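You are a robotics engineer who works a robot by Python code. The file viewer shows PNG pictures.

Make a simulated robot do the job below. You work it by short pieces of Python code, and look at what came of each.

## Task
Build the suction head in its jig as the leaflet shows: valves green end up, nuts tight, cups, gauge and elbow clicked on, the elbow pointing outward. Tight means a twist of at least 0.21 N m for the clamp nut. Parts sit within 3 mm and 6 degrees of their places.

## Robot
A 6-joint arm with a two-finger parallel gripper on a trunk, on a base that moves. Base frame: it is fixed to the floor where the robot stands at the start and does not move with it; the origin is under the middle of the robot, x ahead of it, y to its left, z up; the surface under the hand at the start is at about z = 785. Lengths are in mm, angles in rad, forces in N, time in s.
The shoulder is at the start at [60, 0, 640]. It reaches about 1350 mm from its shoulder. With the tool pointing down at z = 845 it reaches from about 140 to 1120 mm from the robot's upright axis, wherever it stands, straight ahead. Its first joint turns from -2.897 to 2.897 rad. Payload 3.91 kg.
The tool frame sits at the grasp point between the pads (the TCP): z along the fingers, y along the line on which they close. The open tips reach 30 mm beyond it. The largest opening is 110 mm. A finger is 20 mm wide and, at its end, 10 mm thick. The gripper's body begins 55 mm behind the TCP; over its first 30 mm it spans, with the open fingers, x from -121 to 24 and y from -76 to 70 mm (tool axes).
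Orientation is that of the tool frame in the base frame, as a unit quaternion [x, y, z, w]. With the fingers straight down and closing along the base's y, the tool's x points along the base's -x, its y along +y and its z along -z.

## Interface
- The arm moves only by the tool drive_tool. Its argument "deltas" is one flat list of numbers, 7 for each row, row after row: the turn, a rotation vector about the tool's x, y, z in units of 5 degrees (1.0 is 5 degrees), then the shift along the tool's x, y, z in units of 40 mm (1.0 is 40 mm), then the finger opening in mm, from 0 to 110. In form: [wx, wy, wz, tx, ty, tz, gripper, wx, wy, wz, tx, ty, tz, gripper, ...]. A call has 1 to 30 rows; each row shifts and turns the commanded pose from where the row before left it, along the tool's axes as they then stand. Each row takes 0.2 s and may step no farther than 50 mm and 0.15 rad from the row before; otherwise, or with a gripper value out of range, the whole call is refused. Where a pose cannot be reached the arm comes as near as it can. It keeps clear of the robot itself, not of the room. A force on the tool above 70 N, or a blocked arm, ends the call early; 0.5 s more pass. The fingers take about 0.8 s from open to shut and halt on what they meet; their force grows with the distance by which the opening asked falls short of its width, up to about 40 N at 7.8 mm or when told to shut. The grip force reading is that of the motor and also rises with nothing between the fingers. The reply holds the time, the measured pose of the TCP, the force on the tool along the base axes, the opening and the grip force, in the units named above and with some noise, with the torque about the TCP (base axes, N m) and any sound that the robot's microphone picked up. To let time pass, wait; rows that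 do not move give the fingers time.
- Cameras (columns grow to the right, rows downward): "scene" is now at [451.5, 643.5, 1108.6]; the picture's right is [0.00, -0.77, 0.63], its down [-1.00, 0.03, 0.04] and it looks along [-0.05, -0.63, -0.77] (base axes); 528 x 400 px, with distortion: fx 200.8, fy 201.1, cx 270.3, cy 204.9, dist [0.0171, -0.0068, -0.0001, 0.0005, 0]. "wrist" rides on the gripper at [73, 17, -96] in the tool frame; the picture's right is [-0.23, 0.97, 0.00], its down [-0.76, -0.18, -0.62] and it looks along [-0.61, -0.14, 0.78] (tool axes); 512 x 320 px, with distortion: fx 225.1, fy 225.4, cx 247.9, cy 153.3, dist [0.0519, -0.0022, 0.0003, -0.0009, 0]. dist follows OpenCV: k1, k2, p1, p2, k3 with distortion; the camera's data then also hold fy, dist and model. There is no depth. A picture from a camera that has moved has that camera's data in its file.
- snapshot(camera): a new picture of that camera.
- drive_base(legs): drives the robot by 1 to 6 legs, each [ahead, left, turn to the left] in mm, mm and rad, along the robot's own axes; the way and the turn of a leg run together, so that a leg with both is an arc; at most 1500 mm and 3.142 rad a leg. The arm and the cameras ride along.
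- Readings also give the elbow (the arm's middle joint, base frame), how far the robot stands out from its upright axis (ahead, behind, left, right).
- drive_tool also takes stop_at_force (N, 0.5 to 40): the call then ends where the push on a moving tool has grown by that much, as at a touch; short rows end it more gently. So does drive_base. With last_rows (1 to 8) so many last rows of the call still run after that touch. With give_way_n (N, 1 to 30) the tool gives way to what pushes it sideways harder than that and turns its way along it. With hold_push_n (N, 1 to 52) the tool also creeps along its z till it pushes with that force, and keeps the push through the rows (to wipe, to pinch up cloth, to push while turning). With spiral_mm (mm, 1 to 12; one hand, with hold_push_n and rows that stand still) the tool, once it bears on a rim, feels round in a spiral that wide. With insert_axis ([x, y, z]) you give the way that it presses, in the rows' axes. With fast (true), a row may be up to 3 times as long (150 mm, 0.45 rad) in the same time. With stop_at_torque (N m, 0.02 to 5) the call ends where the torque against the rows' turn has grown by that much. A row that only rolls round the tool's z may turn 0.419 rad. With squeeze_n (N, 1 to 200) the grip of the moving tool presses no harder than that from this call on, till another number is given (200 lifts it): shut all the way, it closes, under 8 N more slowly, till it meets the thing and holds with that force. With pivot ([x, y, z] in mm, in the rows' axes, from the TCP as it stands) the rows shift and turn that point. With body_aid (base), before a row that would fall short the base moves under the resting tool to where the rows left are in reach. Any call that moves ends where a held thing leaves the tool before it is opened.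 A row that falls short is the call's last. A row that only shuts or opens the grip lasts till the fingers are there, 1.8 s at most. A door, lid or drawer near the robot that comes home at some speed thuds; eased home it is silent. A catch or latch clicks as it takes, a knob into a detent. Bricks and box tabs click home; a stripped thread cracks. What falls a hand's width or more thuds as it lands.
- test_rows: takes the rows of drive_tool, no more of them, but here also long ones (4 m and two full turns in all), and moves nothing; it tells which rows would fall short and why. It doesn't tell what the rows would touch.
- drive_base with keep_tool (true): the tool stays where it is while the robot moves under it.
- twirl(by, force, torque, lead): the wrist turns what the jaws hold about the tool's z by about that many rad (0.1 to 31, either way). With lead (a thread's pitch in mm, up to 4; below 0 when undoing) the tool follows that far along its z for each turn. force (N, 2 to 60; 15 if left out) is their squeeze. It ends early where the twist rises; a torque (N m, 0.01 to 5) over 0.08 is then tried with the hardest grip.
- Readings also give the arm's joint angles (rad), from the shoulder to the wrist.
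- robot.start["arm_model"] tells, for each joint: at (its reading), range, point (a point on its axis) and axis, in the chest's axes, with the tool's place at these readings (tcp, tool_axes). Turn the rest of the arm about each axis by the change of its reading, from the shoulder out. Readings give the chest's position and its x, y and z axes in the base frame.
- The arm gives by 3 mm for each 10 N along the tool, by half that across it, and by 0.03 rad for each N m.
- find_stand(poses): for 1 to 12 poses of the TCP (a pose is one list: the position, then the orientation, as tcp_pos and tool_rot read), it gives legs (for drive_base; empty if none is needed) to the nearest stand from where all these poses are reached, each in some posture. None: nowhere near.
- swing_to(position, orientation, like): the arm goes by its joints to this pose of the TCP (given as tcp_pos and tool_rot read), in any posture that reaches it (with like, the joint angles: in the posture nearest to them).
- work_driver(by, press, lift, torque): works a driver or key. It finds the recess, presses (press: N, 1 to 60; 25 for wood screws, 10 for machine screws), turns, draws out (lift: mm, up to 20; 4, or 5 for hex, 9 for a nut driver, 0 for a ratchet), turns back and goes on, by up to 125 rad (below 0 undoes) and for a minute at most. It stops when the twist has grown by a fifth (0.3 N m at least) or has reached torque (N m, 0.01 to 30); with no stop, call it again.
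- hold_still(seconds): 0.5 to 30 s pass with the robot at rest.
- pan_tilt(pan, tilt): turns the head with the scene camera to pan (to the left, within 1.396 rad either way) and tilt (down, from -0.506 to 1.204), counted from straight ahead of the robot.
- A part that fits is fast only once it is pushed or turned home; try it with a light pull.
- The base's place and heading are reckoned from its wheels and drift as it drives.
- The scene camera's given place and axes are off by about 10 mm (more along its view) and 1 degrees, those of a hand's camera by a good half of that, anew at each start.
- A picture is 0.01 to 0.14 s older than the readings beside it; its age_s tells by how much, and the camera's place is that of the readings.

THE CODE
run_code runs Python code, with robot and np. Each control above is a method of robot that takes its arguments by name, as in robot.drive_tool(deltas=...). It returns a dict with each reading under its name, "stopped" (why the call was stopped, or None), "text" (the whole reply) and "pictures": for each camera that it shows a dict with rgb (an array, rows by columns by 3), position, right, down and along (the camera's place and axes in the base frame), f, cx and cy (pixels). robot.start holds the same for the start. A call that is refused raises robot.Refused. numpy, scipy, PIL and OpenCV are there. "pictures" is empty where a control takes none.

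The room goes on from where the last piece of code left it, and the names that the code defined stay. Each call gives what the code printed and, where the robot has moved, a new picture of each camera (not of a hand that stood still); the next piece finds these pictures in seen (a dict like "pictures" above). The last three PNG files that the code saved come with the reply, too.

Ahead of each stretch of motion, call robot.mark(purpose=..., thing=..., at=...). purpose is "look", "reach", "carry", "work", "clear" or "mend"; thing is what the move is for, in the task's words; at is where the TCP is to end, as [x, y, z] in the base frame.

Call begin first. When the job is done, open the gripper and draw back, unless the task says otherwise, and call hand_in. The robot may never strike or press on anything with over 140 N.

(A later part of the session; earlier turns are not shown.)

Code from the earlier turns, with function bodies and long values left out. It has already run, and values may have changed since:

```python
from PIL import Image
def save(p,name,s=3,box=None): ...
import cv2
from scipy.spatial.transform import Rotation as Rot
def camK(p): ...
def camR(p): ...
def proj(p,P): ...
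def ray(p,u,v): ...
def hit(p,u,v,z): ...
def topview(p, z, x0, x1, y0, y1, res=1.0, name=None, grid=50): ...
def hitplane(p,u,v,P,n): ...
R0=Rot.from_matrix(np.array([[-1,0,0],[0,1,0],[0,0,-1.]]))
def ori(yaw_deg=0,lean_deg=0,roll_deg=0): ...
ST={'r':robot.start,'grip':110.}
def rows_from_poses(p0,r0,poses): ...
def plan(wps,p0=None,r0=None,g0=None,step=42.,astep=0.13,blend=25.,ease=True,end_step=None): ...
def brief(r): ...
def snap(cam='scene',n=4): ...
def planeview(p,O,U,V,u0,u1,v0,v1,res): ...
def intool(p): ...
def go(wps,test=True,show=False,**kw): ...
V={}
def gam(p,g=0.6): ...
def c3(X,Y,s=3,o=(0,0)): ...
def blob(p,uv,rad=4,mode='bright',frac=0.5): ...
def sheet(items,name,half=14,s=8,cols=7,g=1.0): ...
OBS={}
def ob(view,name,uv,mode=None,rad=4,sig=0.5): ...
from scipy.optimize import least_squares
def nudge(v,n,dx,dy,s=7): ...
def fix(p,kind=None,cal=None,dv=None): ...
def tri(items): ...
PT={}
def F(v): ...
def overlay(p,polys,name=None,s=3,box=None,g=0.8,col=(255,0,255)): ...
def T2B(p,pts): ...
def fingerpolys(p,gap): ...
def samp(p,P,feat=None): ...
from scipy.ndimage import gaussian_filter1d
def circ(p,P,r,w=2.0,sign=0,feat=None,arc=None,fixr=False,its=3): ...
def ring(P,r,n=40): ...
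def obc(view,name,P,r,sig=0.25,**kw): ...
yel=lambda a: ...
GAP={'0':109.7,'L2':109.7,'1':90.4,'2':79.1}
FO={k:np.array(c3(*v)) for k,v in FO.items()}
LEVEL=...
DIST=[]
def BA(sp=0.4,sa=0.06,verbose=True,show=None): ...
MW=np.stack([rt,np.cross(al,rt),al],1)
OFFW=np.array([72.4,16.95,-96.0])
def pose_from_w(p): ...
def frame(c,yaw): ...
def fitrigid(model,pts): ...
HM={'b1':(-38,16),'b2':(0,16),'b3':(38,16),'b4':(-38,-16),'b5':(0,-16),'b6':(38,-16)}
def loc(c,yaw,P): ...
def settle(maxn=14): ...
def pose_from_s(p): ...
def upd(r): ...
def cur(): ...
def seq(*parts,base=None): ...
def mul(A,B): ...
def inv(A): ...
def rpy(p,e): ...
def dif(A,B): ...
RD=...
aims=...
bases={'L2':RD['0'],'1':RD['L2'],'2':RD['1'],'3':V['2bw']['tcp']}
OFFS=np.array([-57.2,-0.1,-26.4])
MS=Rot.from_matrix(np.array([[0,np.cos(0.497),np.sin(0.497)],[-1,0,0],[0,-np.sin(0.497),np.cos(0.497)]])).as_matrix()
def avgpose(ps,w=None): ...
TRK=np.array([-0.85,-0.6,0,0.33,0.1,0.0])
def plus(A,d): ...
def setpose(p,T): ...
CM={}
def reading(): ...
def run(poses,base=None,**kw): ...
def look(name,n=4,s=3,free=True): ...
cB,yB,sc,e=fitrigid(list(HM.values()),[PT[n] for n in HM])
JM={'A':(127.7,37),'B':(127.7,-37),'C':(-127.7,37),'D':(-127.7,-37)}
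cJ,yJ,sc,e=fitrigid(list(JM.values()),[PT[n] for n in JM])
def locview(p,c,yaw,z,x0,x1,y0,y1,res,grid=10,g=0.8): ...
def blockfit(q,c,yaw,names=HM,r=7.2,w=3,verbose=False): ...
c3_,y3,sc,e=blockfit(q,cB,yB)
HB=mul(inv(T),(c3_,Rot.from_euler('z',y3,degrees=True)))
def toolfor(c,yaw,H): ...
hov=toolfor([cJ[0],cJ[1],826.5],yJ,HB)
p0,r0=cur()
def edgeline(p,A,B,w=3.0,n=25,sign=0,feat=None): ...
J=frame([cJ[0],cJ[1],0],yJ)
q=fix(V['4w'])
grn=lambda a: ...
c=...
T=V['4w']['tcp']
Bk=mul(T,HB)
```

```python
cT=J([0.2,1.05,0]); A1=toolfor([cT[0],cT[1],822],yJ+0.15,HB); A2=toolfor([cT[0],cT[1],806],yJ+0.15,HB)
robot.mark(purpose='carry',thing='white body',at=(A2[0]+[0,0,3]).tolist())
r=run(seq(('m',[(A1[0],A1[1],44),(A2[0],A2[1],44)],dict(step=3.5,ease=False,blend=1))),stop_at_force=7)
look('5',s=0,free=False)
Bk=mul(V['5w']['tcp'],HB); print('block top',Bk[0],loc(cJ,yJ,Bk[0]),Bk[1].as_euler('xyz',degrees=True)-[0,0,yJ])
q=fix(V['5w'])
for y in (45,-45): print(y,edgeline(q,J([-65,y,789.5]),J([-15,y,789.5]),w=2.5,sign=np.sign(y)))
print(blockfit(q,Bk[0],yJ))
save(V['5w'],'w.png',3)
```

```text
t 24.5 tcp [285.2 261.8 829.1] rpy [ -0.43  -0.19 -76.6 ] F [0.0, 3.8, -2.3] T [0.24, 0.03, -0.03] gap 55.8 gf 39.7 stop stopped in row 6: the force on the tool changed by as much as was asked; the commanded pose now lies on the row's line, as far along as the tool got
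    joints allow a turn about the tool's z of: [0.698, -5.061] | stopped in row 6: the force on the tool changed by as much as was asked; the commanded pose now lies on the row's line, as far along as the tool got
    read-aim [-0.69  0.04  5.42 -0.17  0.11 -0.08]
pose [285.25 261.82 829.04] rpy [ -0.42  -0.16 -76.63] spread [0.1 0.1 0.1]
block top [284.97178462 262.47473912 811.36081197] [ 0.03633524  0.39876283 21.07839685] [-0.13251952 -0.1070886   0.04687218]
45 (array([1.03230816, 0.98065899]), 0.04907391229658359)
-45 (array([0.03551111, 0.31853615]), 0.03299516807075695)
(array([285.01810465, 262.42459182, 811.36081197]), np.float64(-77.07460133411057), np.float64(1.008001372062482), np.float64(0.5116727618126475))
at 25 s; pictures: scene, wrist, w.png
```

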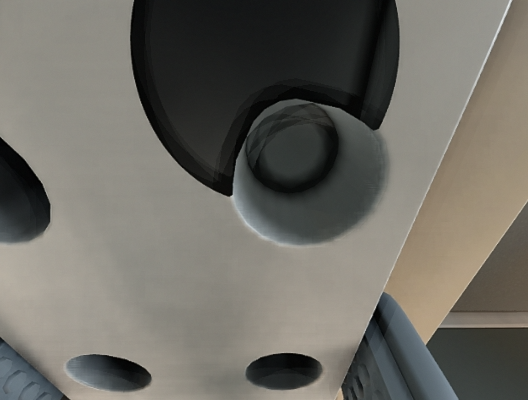

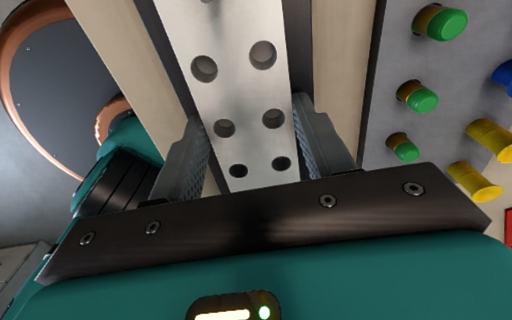

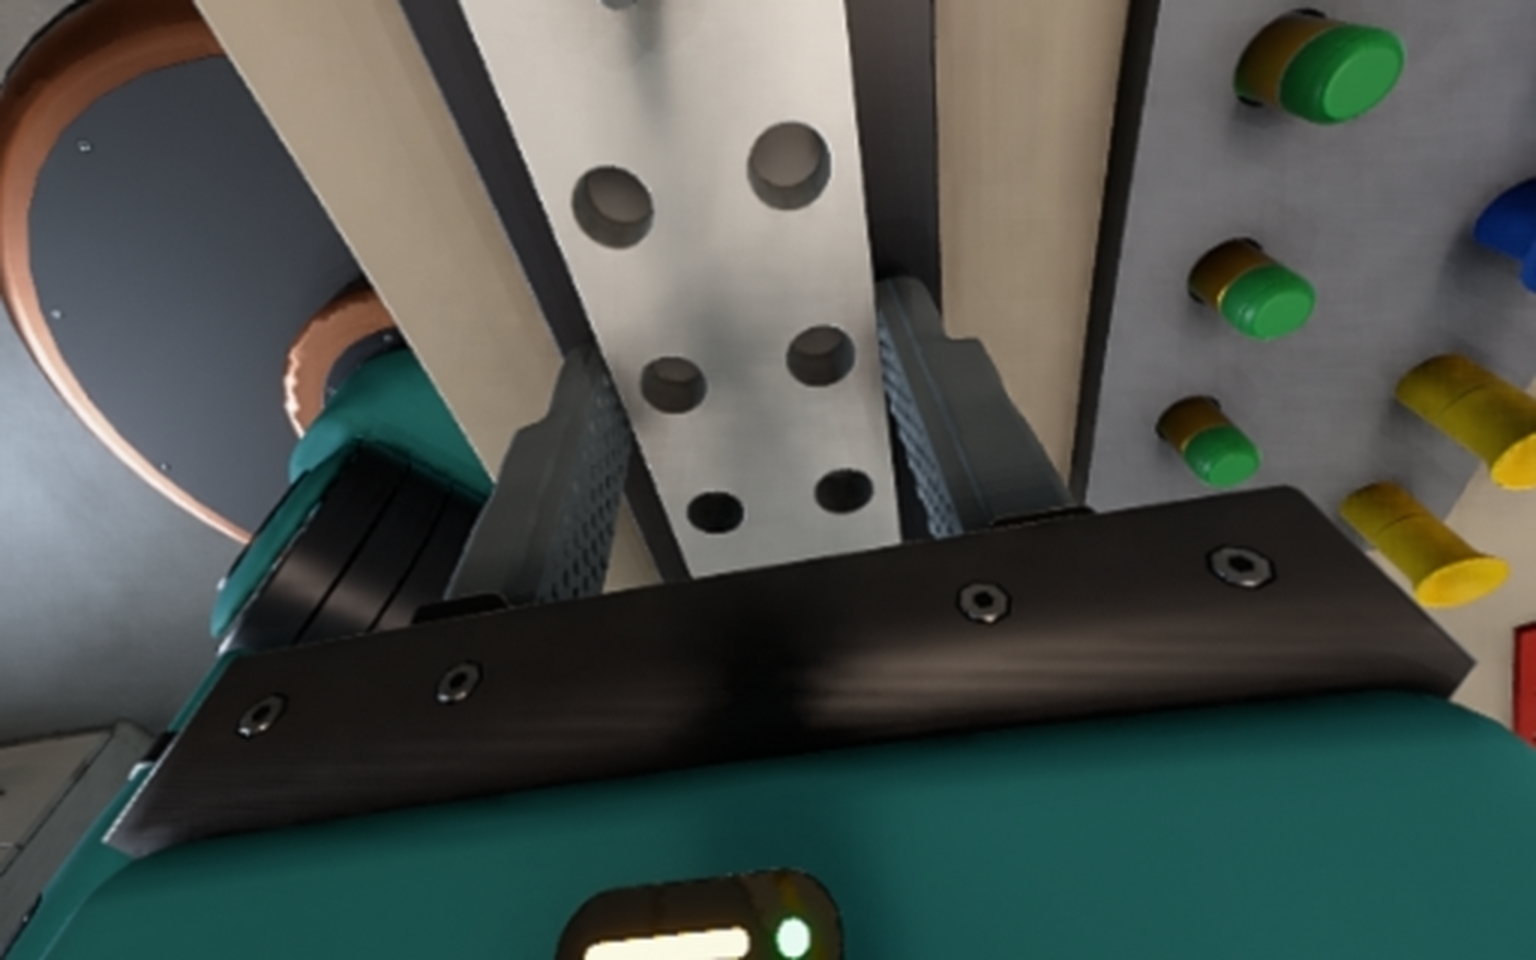

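```python
p0,r0=cur()
robot.mark(purpose='work',thing='white body',at=(p0+[0,0.6,-2]).tolist())
r=run(seq(('m',[(p0+[-0.1,0.6,-3.0],r0,44)],dict(step=1.6,ease=False)),('w',3)))
look('5b',s=0,free=False)
Bk=mul(V['5bw']['tcp'],HB); print('block top',Bk[0],loc(cJ,yJ,Bk[0]),Bk[1].as_euler('xyz',degrees=True)-[0,0,yJ])
q=fix(V['5bw'])
for y in (45,-45): print(y,edgeline(q,J([-65,y,789.5]),J([-15,y,789.5]),w=2.5,sign=np.sign(y)))
print(blockfit(q,Bk[0],yJ,verbose=True))
```

```text
t 25.8 tcp [285.6 260.2 828.1] rpy [ -0.21   0.27 -76.6 ] F [-2.9, 0.0, 0.1] T [0.16, 0.17, -0.2] gap 55.8 gf 39.6 stop None
    mean force: [-0.94, 0.27, 0.18] | joints allow a turn about the tool's z of: [0.698, -5.061]
    read-aim [ 0.45 -2.22  2.06  0.46 -0.1   0.02]
pose [285.82 260.8  828.03] rpy [ -0.29   0.21 -76.61] spread [0.9 1.4 1.2]
block top [285.55804725 261.5785635  810.34921745] [ 1.04047353  0.77097365 20.06680232] [-0.00145968  0.26023598  0.06095871]
45 (array([1.42941355, 1.29860009]), 0.0626048827926241)
-45 (array([0.15953351, 0.35816041]), 0.021734327719559993)
b1 [292.57 302.38 810.35] 7.18 0.03
b2 [301.14 265.29 810.35] 7.19 0.04
b3 [309.84 227.87 810.35] 7.16 0.06
b4 [261.5  295.19 810.35] 7.16 0.03
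b5 [270.03 258.09 810.35] 7.18 0.07
b6 [278.47 220.67 810.35] 7.13 0.04
(array([285.59064539, 261.58206931, 810.34921745]), np.float64(-77.04656616820304), np.float64(1.004777584429515), np.float64(0.2916667586328501))
at 26 s; pictures: scene, wrist
```

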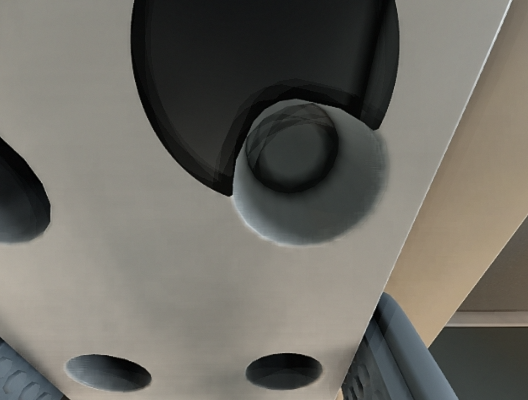

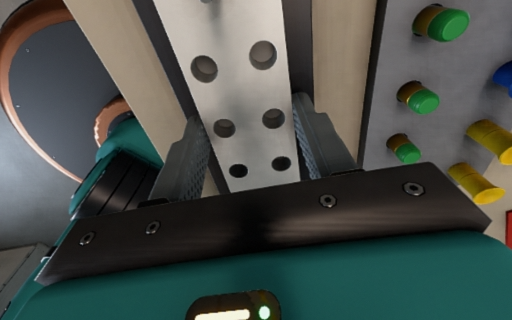

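```python
for nm,uv,z in (('gauge',(1103,993),803),('elbow',(1120,850),803),('elbowblue',(1137,842),797),('nut2',(829,707),797)):
    print(nm,hit(F('0s'),*c3(*uv,5,(150,20)),z).round(0))
print('nut2',hit(F('1w'),*c3(1289,174),797).round(1))
p0,r0=cur()
robot.mark(purpose='clear',thing='white body',at=[305,185,915])
r=run(seq(('g',72),('m',[(p0+[0,0,55],r0,72),((305,185,915),ori(-77),64)],dict(step=36,end_step=8,blend=25)),('w',1)))
look('6')
```

```text
gauge [373. -72. 803.]
elbow [468. -89. 803.]
elbowblue [ 475. -130.  797.]
nut2 [529. 223. 797.]
nut2 [529.4 220.3 797. ]
t 29.2 tcp [304.6 187.  914.9] rpy [ -0.18  -0.14 -76.76] F [-0.8, -0.4, 0.4] T [-0.01, 0.03, 0.02] gap 63.7 gf 0.0 stop None
    joints allow a turn about the tool's z of: [0.873, -4.887]
    read-aim [-0.4   2.   -0.1  -0.18  0.14  0.24]
pose [304.7  187.06 914.17] rpy [ -0.13  -0.13 -76.81] spread [0.9 1.3 1.2]
at 29 s; pictures: scene, wrist, s.png, w.png
```

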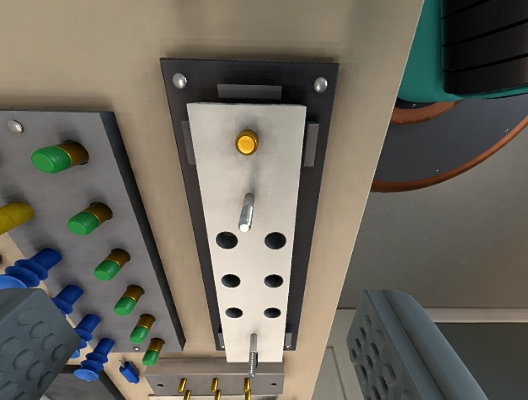

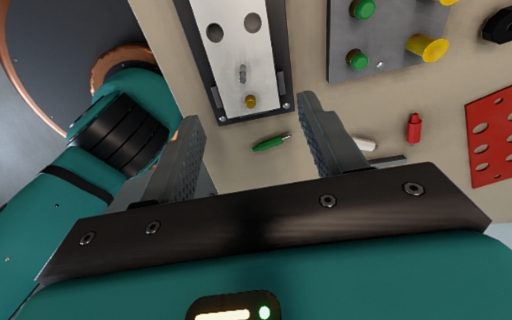

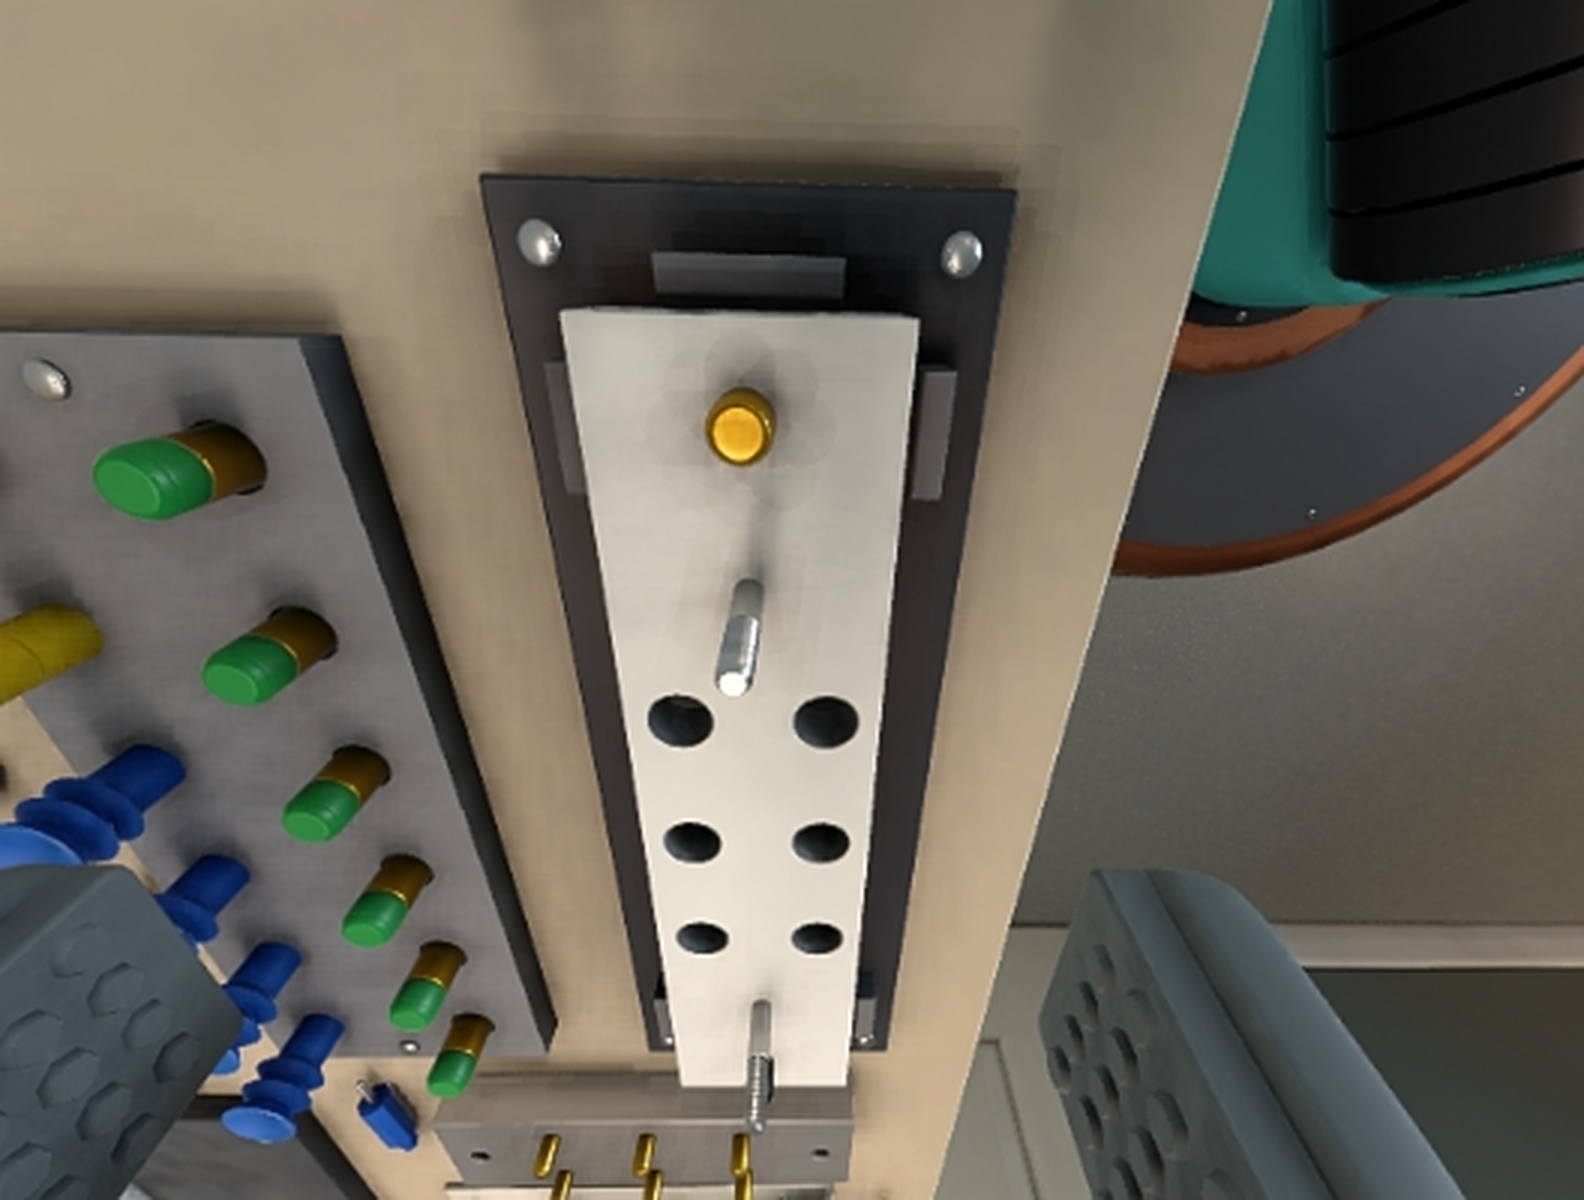

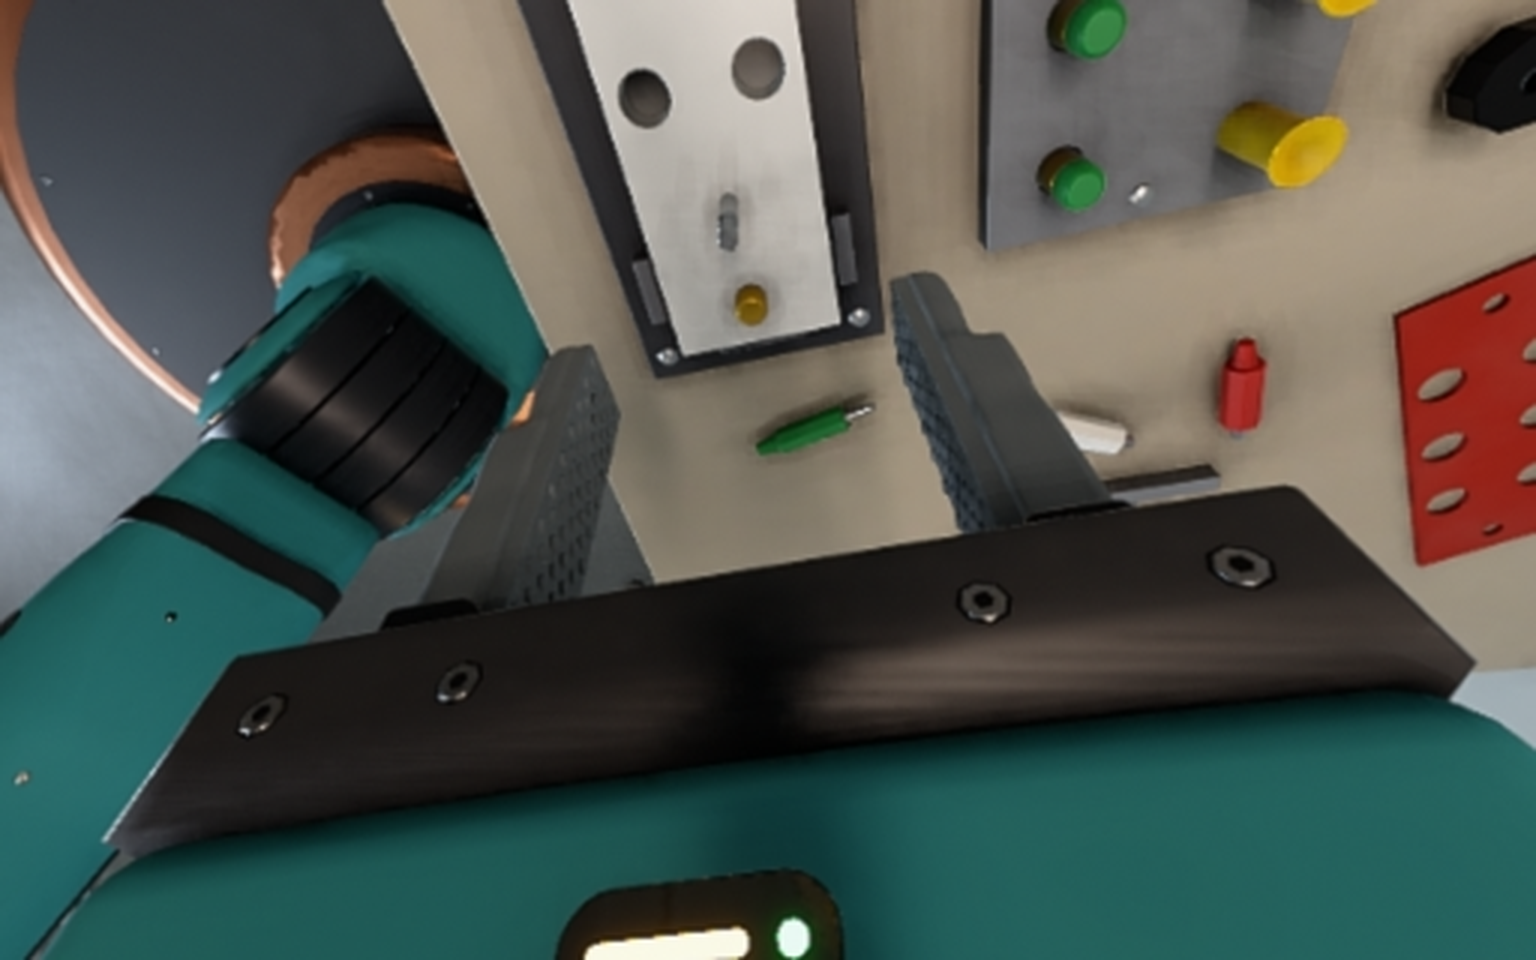

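```python
for n,xy in [('A',(540,243)),('B',(961,254)),('E',(46,379))]: ob('6s',n,c3(*xy),sig=0.5)
for n,xy in [('C',(669,1041)),('D',(865,1040)),('F',(409,1046))]: ob('6s',n,c3(*xy),sig=0.6)
for n,xy in [('h1',(480,1156)),('h2',(821,1154))]: ob('6s',n,c3(*xy),'dark',5)
for n,xy in [('A',(859,316)),('B',(667,356)),('E',(1140,193))]: ob('6w',n,c3(*xy),sig=0.4)
for n,xy in [('v6',(128,484)),('v5',(235,677)),('v4',(308,821)),('v3',(365,929)),('v2',(409,1014)),('v1',(446,1084))]: ob('6s',n,c3(*xy),sig=0.6)
for n,xy in [('v5',(1099,26)),('v6',(1082,187)),('y2',(1309,151)),('g2',(1395,316)),('g4',(1419,565))]: ob('6w',n,c3(*xy),sig=0.6)
JB=frame([cJ[0],cJ[1],810],yJ)
for n,(x,y) in HM.items():
    obc('6s','j'+n[1],JB([x,y,0]),7.2,w=3,sign=1)
    if x>0: obc('6w','j'+n[1],JB([x,y,0]),7.2,w=3,sign=1)
Bk=mul(V['5bw']['tcp'],HB)
for n,(x,y) in HM.items(): obc('5bw','j'+n[1],frame(Bk[0],yJ)([x,y,0]),7.2,w=3,sign=1)
for n,xy in [('v3',(1358,71)),('v4',(1283,306)),('v5',(1233,465)),('y2',(1465,584))]: ob('5bw',n,c3(*xy),sig=0.8)
ob('6s','brass',c3(739,435)); ob('6w','brass',c3(751,310),sig=0.7); ob('6s','stud2',c3(733,683)); 
LEVEL.append(['j1','j2','j3','j4','j5','j6'])
DIST+=[('b1','b3',76),('b4','b6',76),('b1','b4',32),('b3','b6',32),('j1','j3',76),('j4','j6',76),('j1','j4',32),('j3','j6',32)]
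for k,xy in {('6s',1,-1):(1038,1021),('6s',-1,-1):(1093,869),('6s',1,1):(246,1021),('6s',-1,1):(128,865)}.items(): FO[k]=np.array(c3(*xy))
OBS.pop(('1w','v5'));OBS.pop(('1w','v4'))
sheet([(V[v],uv,v+' '+n) for (v,n),(uv,s) in OBS.items() if v in ('6s','6w','5bw') and n[0]!='j'],'a.png',half=11,s=7,cols=10,g=0.8)
BA(sp=0.5,sa=0.08)
cK,yK,sc,e=fitrigid(list(HM.values()),[PT['j'+n[1]] for n in HM]); print('block',cK,yK,sc,e)
cJ,yJ,sc,e=fitrigid(list(JM.values()),[PT[n] for n in JM]); print('jig',cJ,yJ,sc,e)
print('brass',loc(cK,yK,PT['brass']))
for uv in [(559,309),(920,319),(680,1086),(848,1086)]: print('corner',loc(cK,yK,hit(F('6s'),*c3(*uv),cK[2])).round(1))
```

```text
6s j1 [291.8 302.1 810. ] r 7.04 res 0.10
6s j2 [300.4 265.3 810. ] r 7.12 res 0.06
6s j3 [308.9 228.3 810. ] r 7.16 res 0.05
6w j3 [308.9 228.3 810. ] r 7.17 res 0.04
6s j4 [260.6 295.  810. ] r 7.02 res 0.10
6s j5 [269.3 258.1 810. ] r 7.10 res 0.05
6s j6 [277.8 221.1 810. ] r 7.18 res 0.05
6w j6 [277.8 221.  810. ] r 7.13 res 0.05
5bw j1 [292.6 302.4 810.3] r 7.18 res 0.03
5bw j2 [301.1 265.3 810.3] r 7.19 res 0.04
5bw j3 [309.8 227.9 810.3] r 7.16 res 0.06
5bw j4 [261.5 295.2 810.3] r 7.16 res 0.03
5bw j5 [270.  258.1 810.3] r 7.18 res 0.07
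5bw j6 [278.5 220.7 810.3] r 7.13 res 0.04
cal s [12.17 -1.   28.04 -0.27  1.14 -0.69] +- [0.13 0.44 0.72 0.09 0.07 0.06]
cal w [-2.8   4.45 -8.77 -0.46  0.96  0.28] +- [0.24 0.65 0.66 0.1  0.07 0.06]
finger [ 9.54 27.04  0.78] [0.08 0.81 0.11]
0s rms 0.24 [ 0.08  0.14  0.23 -0.01 -0.    0.03] []
0w rms 0.44 [ 0.08  0.14  0.23 -0.01 -0.    0.03] [('g2', [-1.3, 0.0])]
1s rms 0.41 [-0.21  0.04  0.3  -0.    0.02  0.02] [('v3', [-0.2, 1.2])]
1w rms 0.25 [-0.21  0.04  0.3  -0.    0.02  0.02] []
2s rms 0.08 [-0.02 -0.16 -0.16  0.01 -0.02 -0.  ] []
2w rms 0.12 [-0.02 -0.16 -0.16  0.01 -0.02 -0.  ] []
5bw rms 0.31 [-0.5   0.02 -0.35  0.04 -0.04 -0.01] []
6s rms 0.28 [ 0.36 -0.05 -0.13  0.    0.05 -0.  ] [('v6', [1.2, -0.3])]
6w rms 0.46 [ 0.36 -0.05 -0.13  0.    0.05 -0.  ] [('v5', [1.2, 0.6]), ('v6', [1.4, 0.0])]
L2s rms 0.26 [ 0.25  0.    0.09 -0.01 -0.02  0.05] []
L2w rms 0.17 [ 0.25  0.    0.09 -0.01 -0.02  0.05] []
[('1s', 0.44), ('1w', 0.62), ('2s', 0.79), ('2w', 0.75), ('6s', 0.62), ('L2w', 0.49)]
A [349.1 145.9 790.7] n,t 372.4 66.9
B [276.8 129.1 790.6] n,t 298.2 66.2
C [291.9 396.  790.6] n,t 370.7 323.4
D [219.8 379.1 790.6] n,t 296.7 322.5
E [434.1 190.2 794.6] n,t 465.0 91.7
F [383.2 411.9 794.5] n,t 463.3 319.2
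PS [446.6 502.8 793. ] n,t 544.8 394.2
b1 [617.1 372.2 801.9] n,t 683.1 229.8
b2 [631.  336.8 801.9] n,t 688.9 192.3
b3 [644.9 301.5 801.9] n,t 694.9 154.8
b4 [587.4 360.4 801.9] n,t 651.5 224.8
b5 [601.3 325.1 801.9] n,t 657.4 187.3
b6 [615.2 289.7 801.9] n,t 663.3 149.7
brass [307.9 162.9 819.3] n,t 335.9 92.4
g1 [598.2 171.4 782.7] n,t 621.1 37.8
g2 [552.3 139.9 782.6] n,t 569.5 17.0
g3 [692.6  32.6 782.7] n,t 683.3 -118.1
g4 [647.    1.  782.6] n,t 631.9 -139.1
h1 [356.1 480.1 799.7] n,t 451.6 391.6
h2 [219.2 448.3 799.7] n,t 311.0 390.2
j1 [292.1 302.3 810.3] n,t 350.6 231.9
j2 [300.7 265.2 810.4] n,t 350.9 193.9
j3 [309.2 228.2 810.5] n,t 351.3 155.9
j4 [260.9 295.1 810.3] n,t 318.6 231.6
j5 [269.5 258.  810.4] n,t 319.0 193.6
j6 [278.  221.  810.5] n,t 319.3 155.6
n1 [506.6 314.9 797.8] n,t 562.8 197.8
v1 [361.6 393.  811.8] n,t 438.1 305.4
v2 [370.7 353.8 811.8] n,t 438.5 265.2
v3 [379.5 315.5 811.7] n,t 438.8 225.9
v4 [388.8 276.5 811.7] n,t 439.5 185.7
v5 [397.6 237.1 811.7] n,t 439.5 145.4
v6 [407.  198.1 811.8] n,t 440.2 105.3
y1 [448.3 249.  822.6] n,t 491.5 146.1
y2 [457.2 209.7 822.6] n,t 491.7 105.8
block [285.07099082 261.64373052 810.38893181] -77.01868967330289 0.9999248423638224 0.039997451050174604
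jig [284.41469725 262.54048293 790.64904444] -77.10882869803812 1.0039197105514428 0.7156697274724877
brass [101.35325192   0.08406119   8.90874364]
corner [117.8  27.9   0. ]
corner [117.7 -27.9   0. ]
corner [-117.6   28.2    0. ]
corner [-118.2  -28.9    0. ]
at 29 s; pictures: a.png
```

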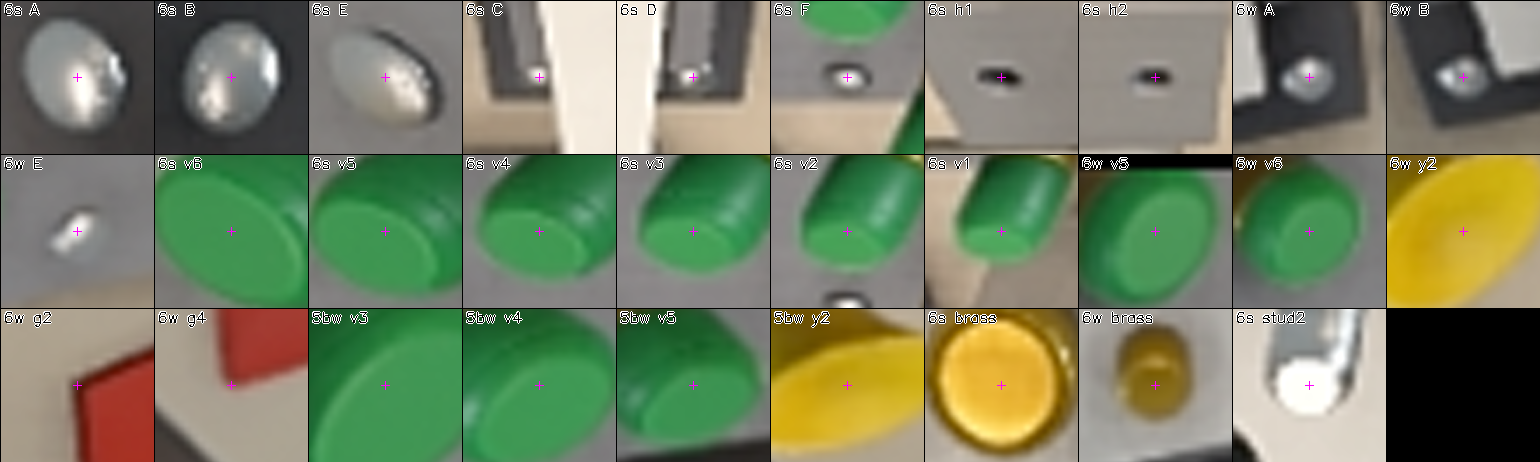

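```python
robot.mark(purpose='reach',thing='gauge',at=[373,-72,868])
r=run(seq(('m',[((360,-30,895),ori(-77),52),((373,-72,868),ori(-77),50)],dict(step=42,end_step=8,blend=30)),('w',1)))
look('7')
```

```text
t 31.6 tcp [374.  -71.8 867.5] rpy [  0.03  -0.41 -76.77] F [0.3, -0.1, -0.3] T [0.01, 0.0, 0.01] gap 49.9 gf 0.2 stop None
    joints allow a turn about the tool's z of: [1.745, -4.014]
    read-aim [ 1.    0.2  -0.5  -0.39 -0.13  0.24]
pose [373.95 -71.88 868.5 ] rpy [  0.02  -0.21 -76.82] spread [1.  1.1 1.2] meas-cmd [-0.64 -0.44 -1.1  -0.04  0.03  0.16]
at 32 s; pictures: scene, wrist, s.png, w.png
```

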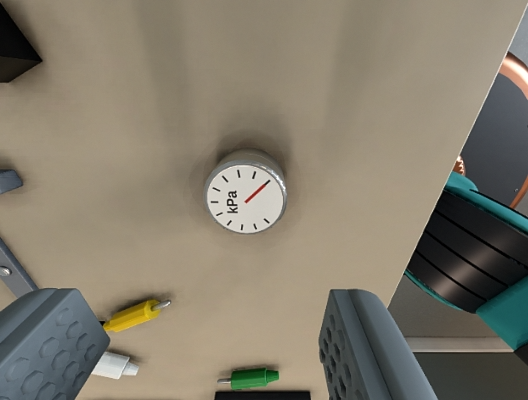

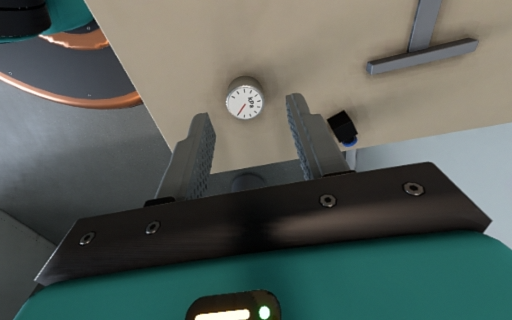

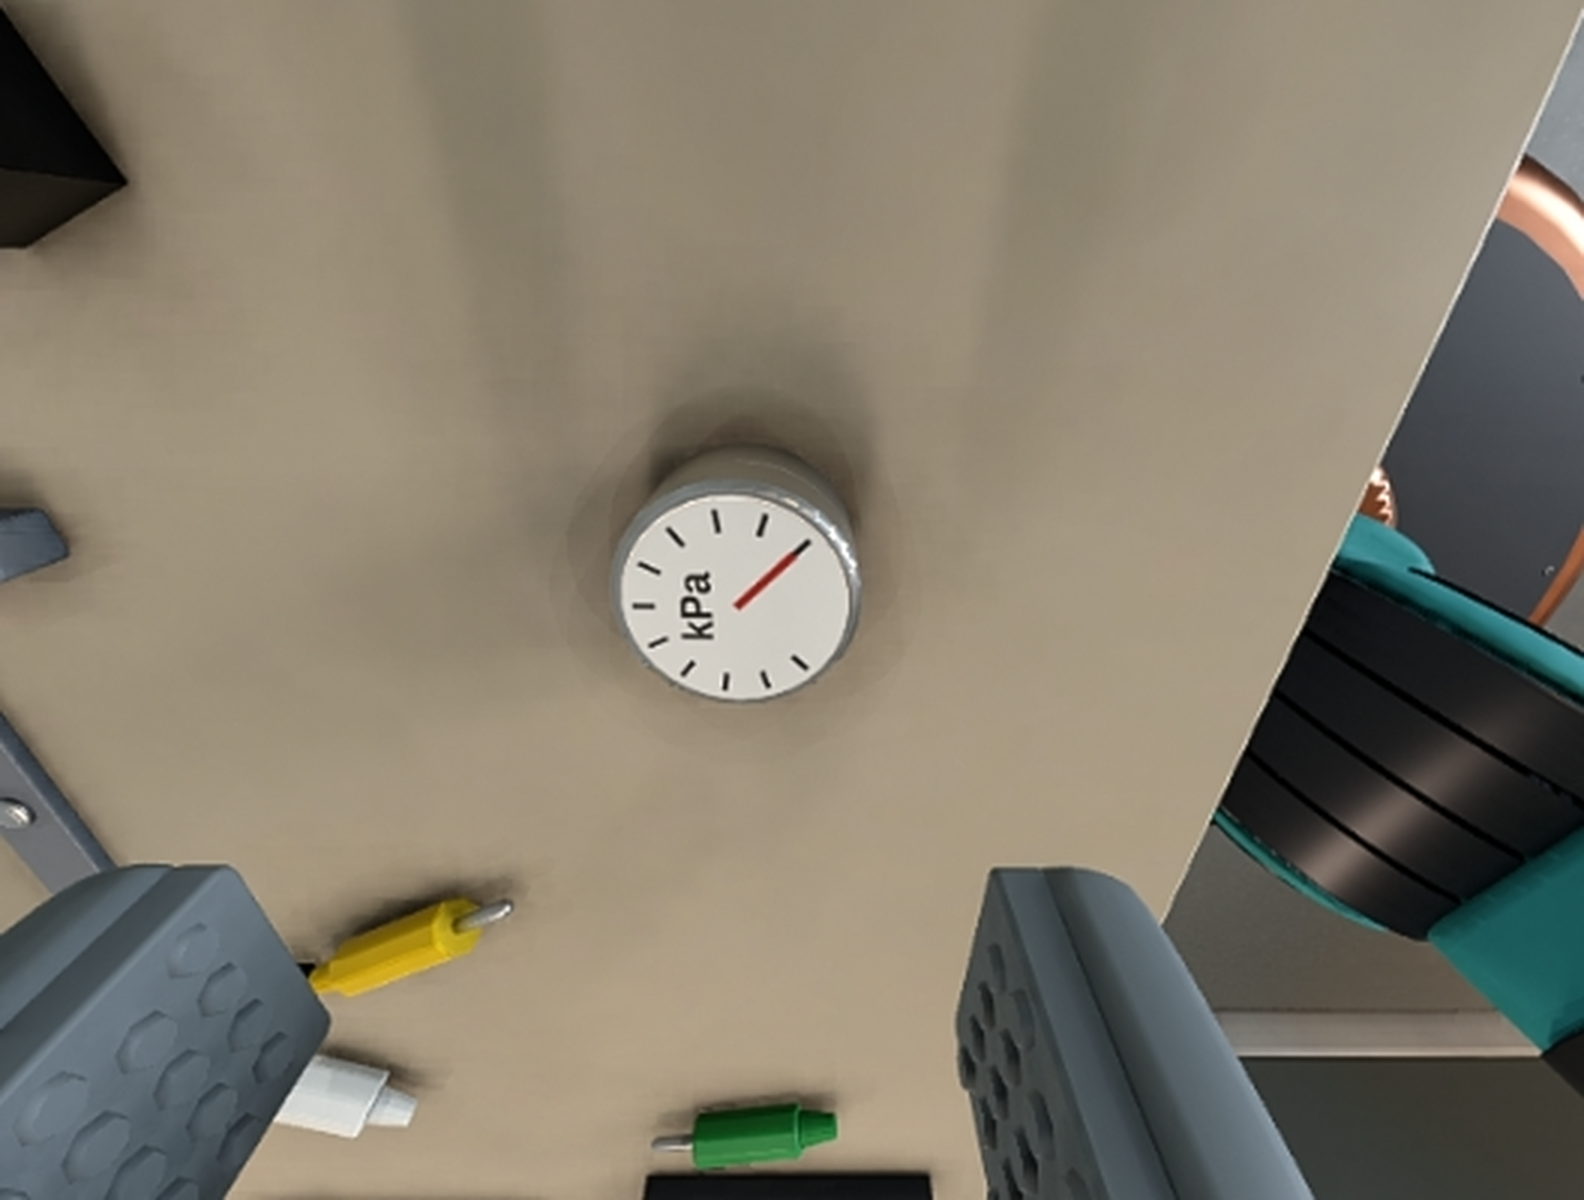

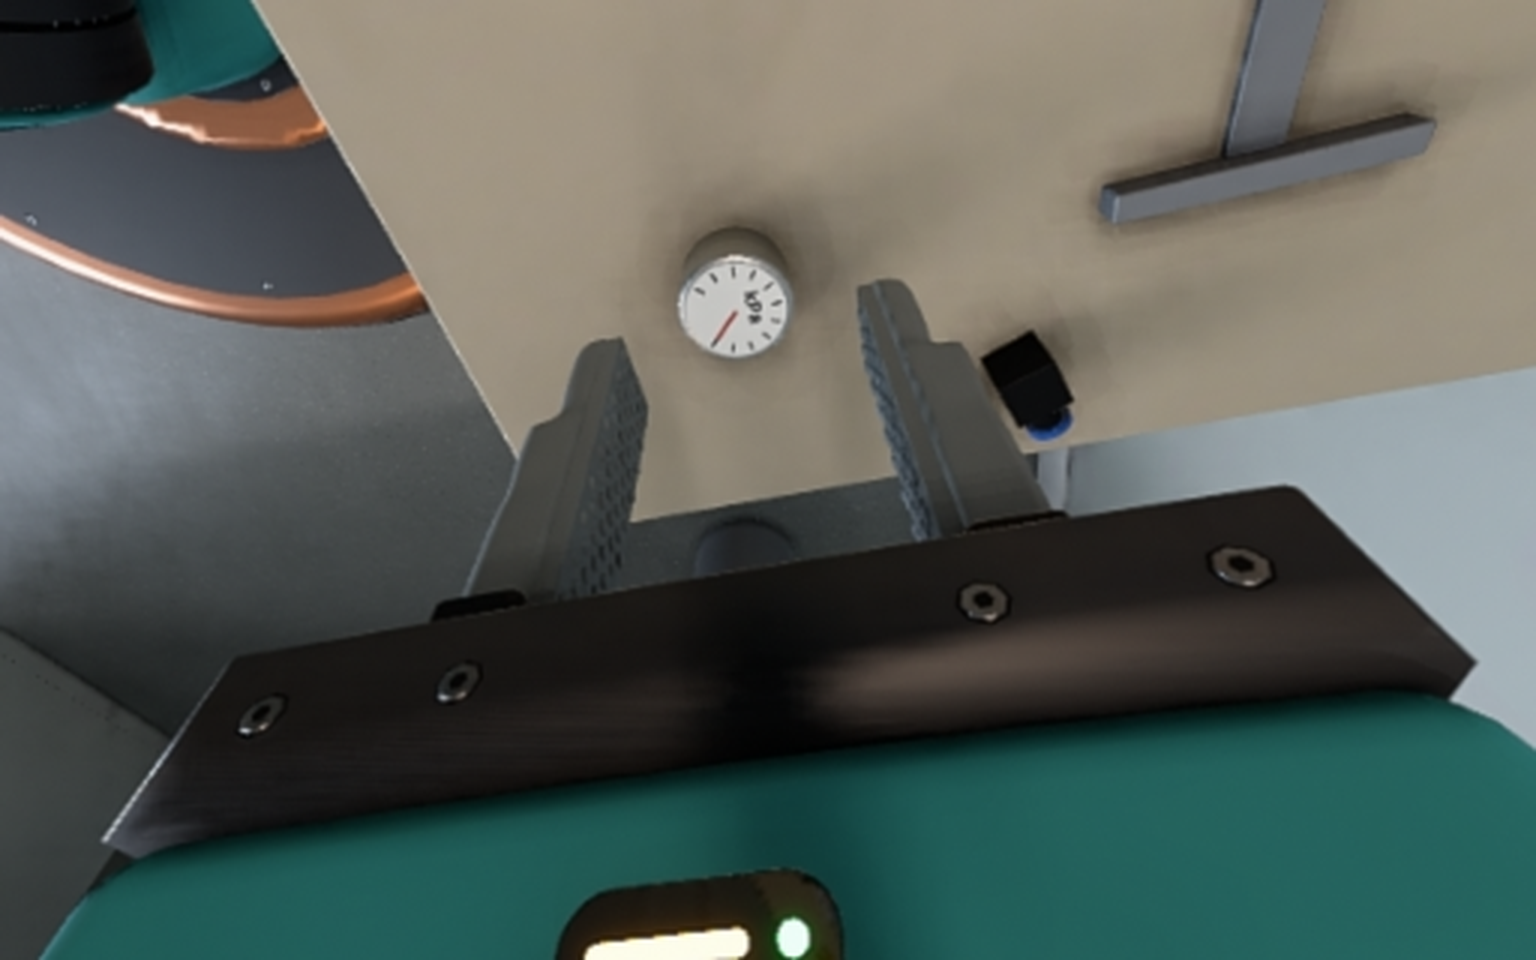

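```python
def stereo_circle(st,P,r,w=2.0,sign=0,feat=None,its=2,verbose=True,**kw):
    qs,qw=fix(V[st+'s']),fix(V[st+'w']); P=np.array(P,float)
    for i in range(its):
        a=circ(qs,P,r,w=w,sign=sign,feat=feat,**kw); b=circ(qw,P,r,w=w,sign=sign,feat=feat,**kw)
        P=tri([(qs,proj(qs,a[0])[0]),(qw,proj(qw,b[0])[0])]); w=max(1.0,w*0.6); r=a[1]
    if verbose: print('circle',P.round(2),'r',round(a[1],2),round(b[1],2),'res',round(a[2],2),round(b[2],2),'miss',(a[0]-b[0]).round(2))
    return P,r
qs,qw=fix(V['7s']),fix(V['7w'])
G=tri([(qs,c3(736,606)),(qw,c3(736,312))]); print(G)
G,rg=stereo_circle('7',G,14,w=1.5,sign=-1,feat=lambda a:a.mean(2))
overlay(qs,[ring(G,15),ring([G[0],G[1],782],15)],'a.png',6,(190,130,310,250),g=0.7)
save(gam(qw,0.4),'b.png',12,(315,100,375,155))
print('elbow corner',tri([(qs,c3(127,183)),(qw,c3(981,361))]), tri([(qs,c3(22,246)),(qw,c3(1031,330))]))
```

```text
[372.09987542 -82.0451016  802.77352289]
circle [372.01 -82.05 802.79] r 14.22 14.08 res 0.04 0.17 miss [0.11 0.   0.  ]
elbow corner [ 451.43770099 -109.12719093  783.46019308] [465.32474317 -98.85366174 782.90417249]
at 32 s; pictures: a.png, b.png
```

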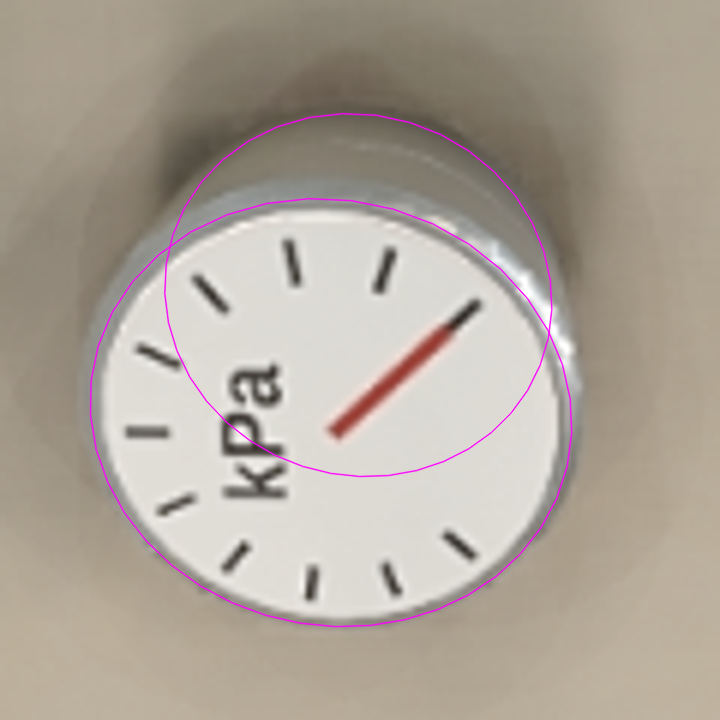

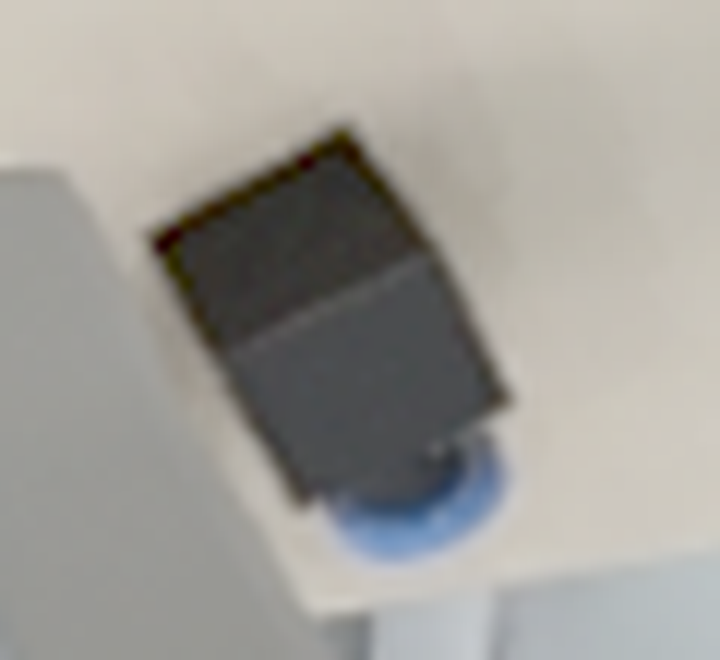

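```python
Rg=ori(-77); tgt=np.array([G[0],G[1],815.5])
robot.mark(purpose='reach',thing='gauge',at=tgt.tolist())
r=run(seq(('m',[(tgt+[0,0,25],Rg,48),(tgt,Rg,46)],dict(step=24,end_step=5,blend=12)),('w',1),('g',18)))
Bk=frame(cK,yK); S=Bk([101.5,0,0]); print(S)
hov=np.array([S[0],S[1],815.5+(810.4-782.6)+17])
robot.mark(purpose='carry',thing='gauge',at=hov.tolist())
assert 26<r['finger_gap']<34
p0,r0=cur()
r=run(seq(('m',[(p0+[0,0,55],Rg,18),(hov+[3,-12,14],Rg,18),(hov,Rg,18)],dict(step=40,end_step=6,blend=25)),('w',1)))
look('8')
```

```text
t 33.5 tcp [371.6 -82.2 816.7] rpy [  0.02   0.16 -77.5 ] F [-0.5, 0.2, 0.2] T [0.03, -0.03, 0.02] gap 17.9 gf 0.1 stop None
    mean force: [-0.01, 0.04, -0.37] | joints allow a turn about the tool's z of: [1.92, -4.014]
    read-aim [-0.41 -0.15  1.2   0.16  0.02 -0.5 ]
[307.87126127 162.73772631 810.38893181]
Traceback (most recent call last):
  File "code34", line 8, in <module>
    assert 26<r['finger_gap']<34
           ^^^^^^^^^^^^^^^^^^^^^
AssertionError
at 34 s; pictures: scene, wrist
```

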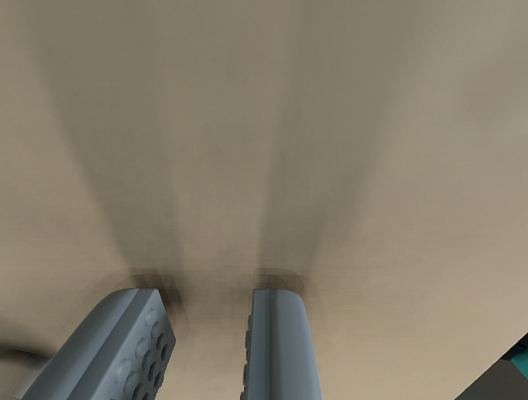

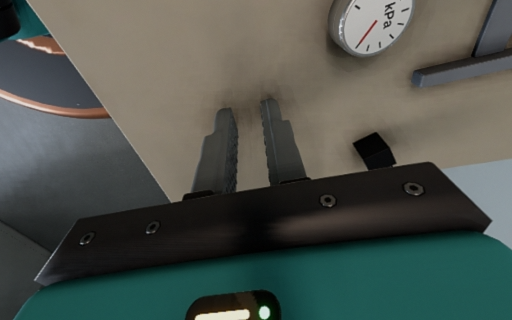

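```python
print(r['text'])
old=dict(seen)
look('8')
save(old['wrist'],'a.png',3)
print(old['wrist']['position'],old['wrist']['age_s'],old['scene']['position'])
```

```text
time_s: 33.5
tcp_pos: [371.6, -82.2, 816.7]
tool_rot: [0.626, 0.78, 0.001, -0.001]
force: [-0.5, 0.2, 0.2]
mean force: [-0.01, 0.04, -0.37]
torque: [0.03, -0.03, 0.02]
finger_gap: 17.9
finger_force: 0.1
joint angles: [0.26, -0.415, 0.0, 2.403, 0.003, 1.155, 1.089]
elbow: [-129.8, 51.3, 1197.2]
joints allow a turn about the tool's z of: [1.92, -4.014]
robot x, y, heading: [0.9, -0.3, -0.001]
stands out: [435.0, 305.0, 305.0, 305.0]
chest position: [59.8, 1.5, 638.8]
chest axes: [[1.0, 0.0, -0.001], [0.0, 1.0, 0.0], [0.001, 0.0, 1.0]]
head pan, tilt: [0.0, 0.497]
pose [372.03 -81.83 816.1 ] rpy [ -0.03   0.21 -77.31] spread [0.9 1.  1.4] meas-cmd [-0.78 -0.09 -0.01  0.3   0.16 -0.35]
[373.4  -7.4 913. ] 0.037 [ 384.7 -137.5  841.4]
at 34 s; pictures: s.png, w.png, a.png
```

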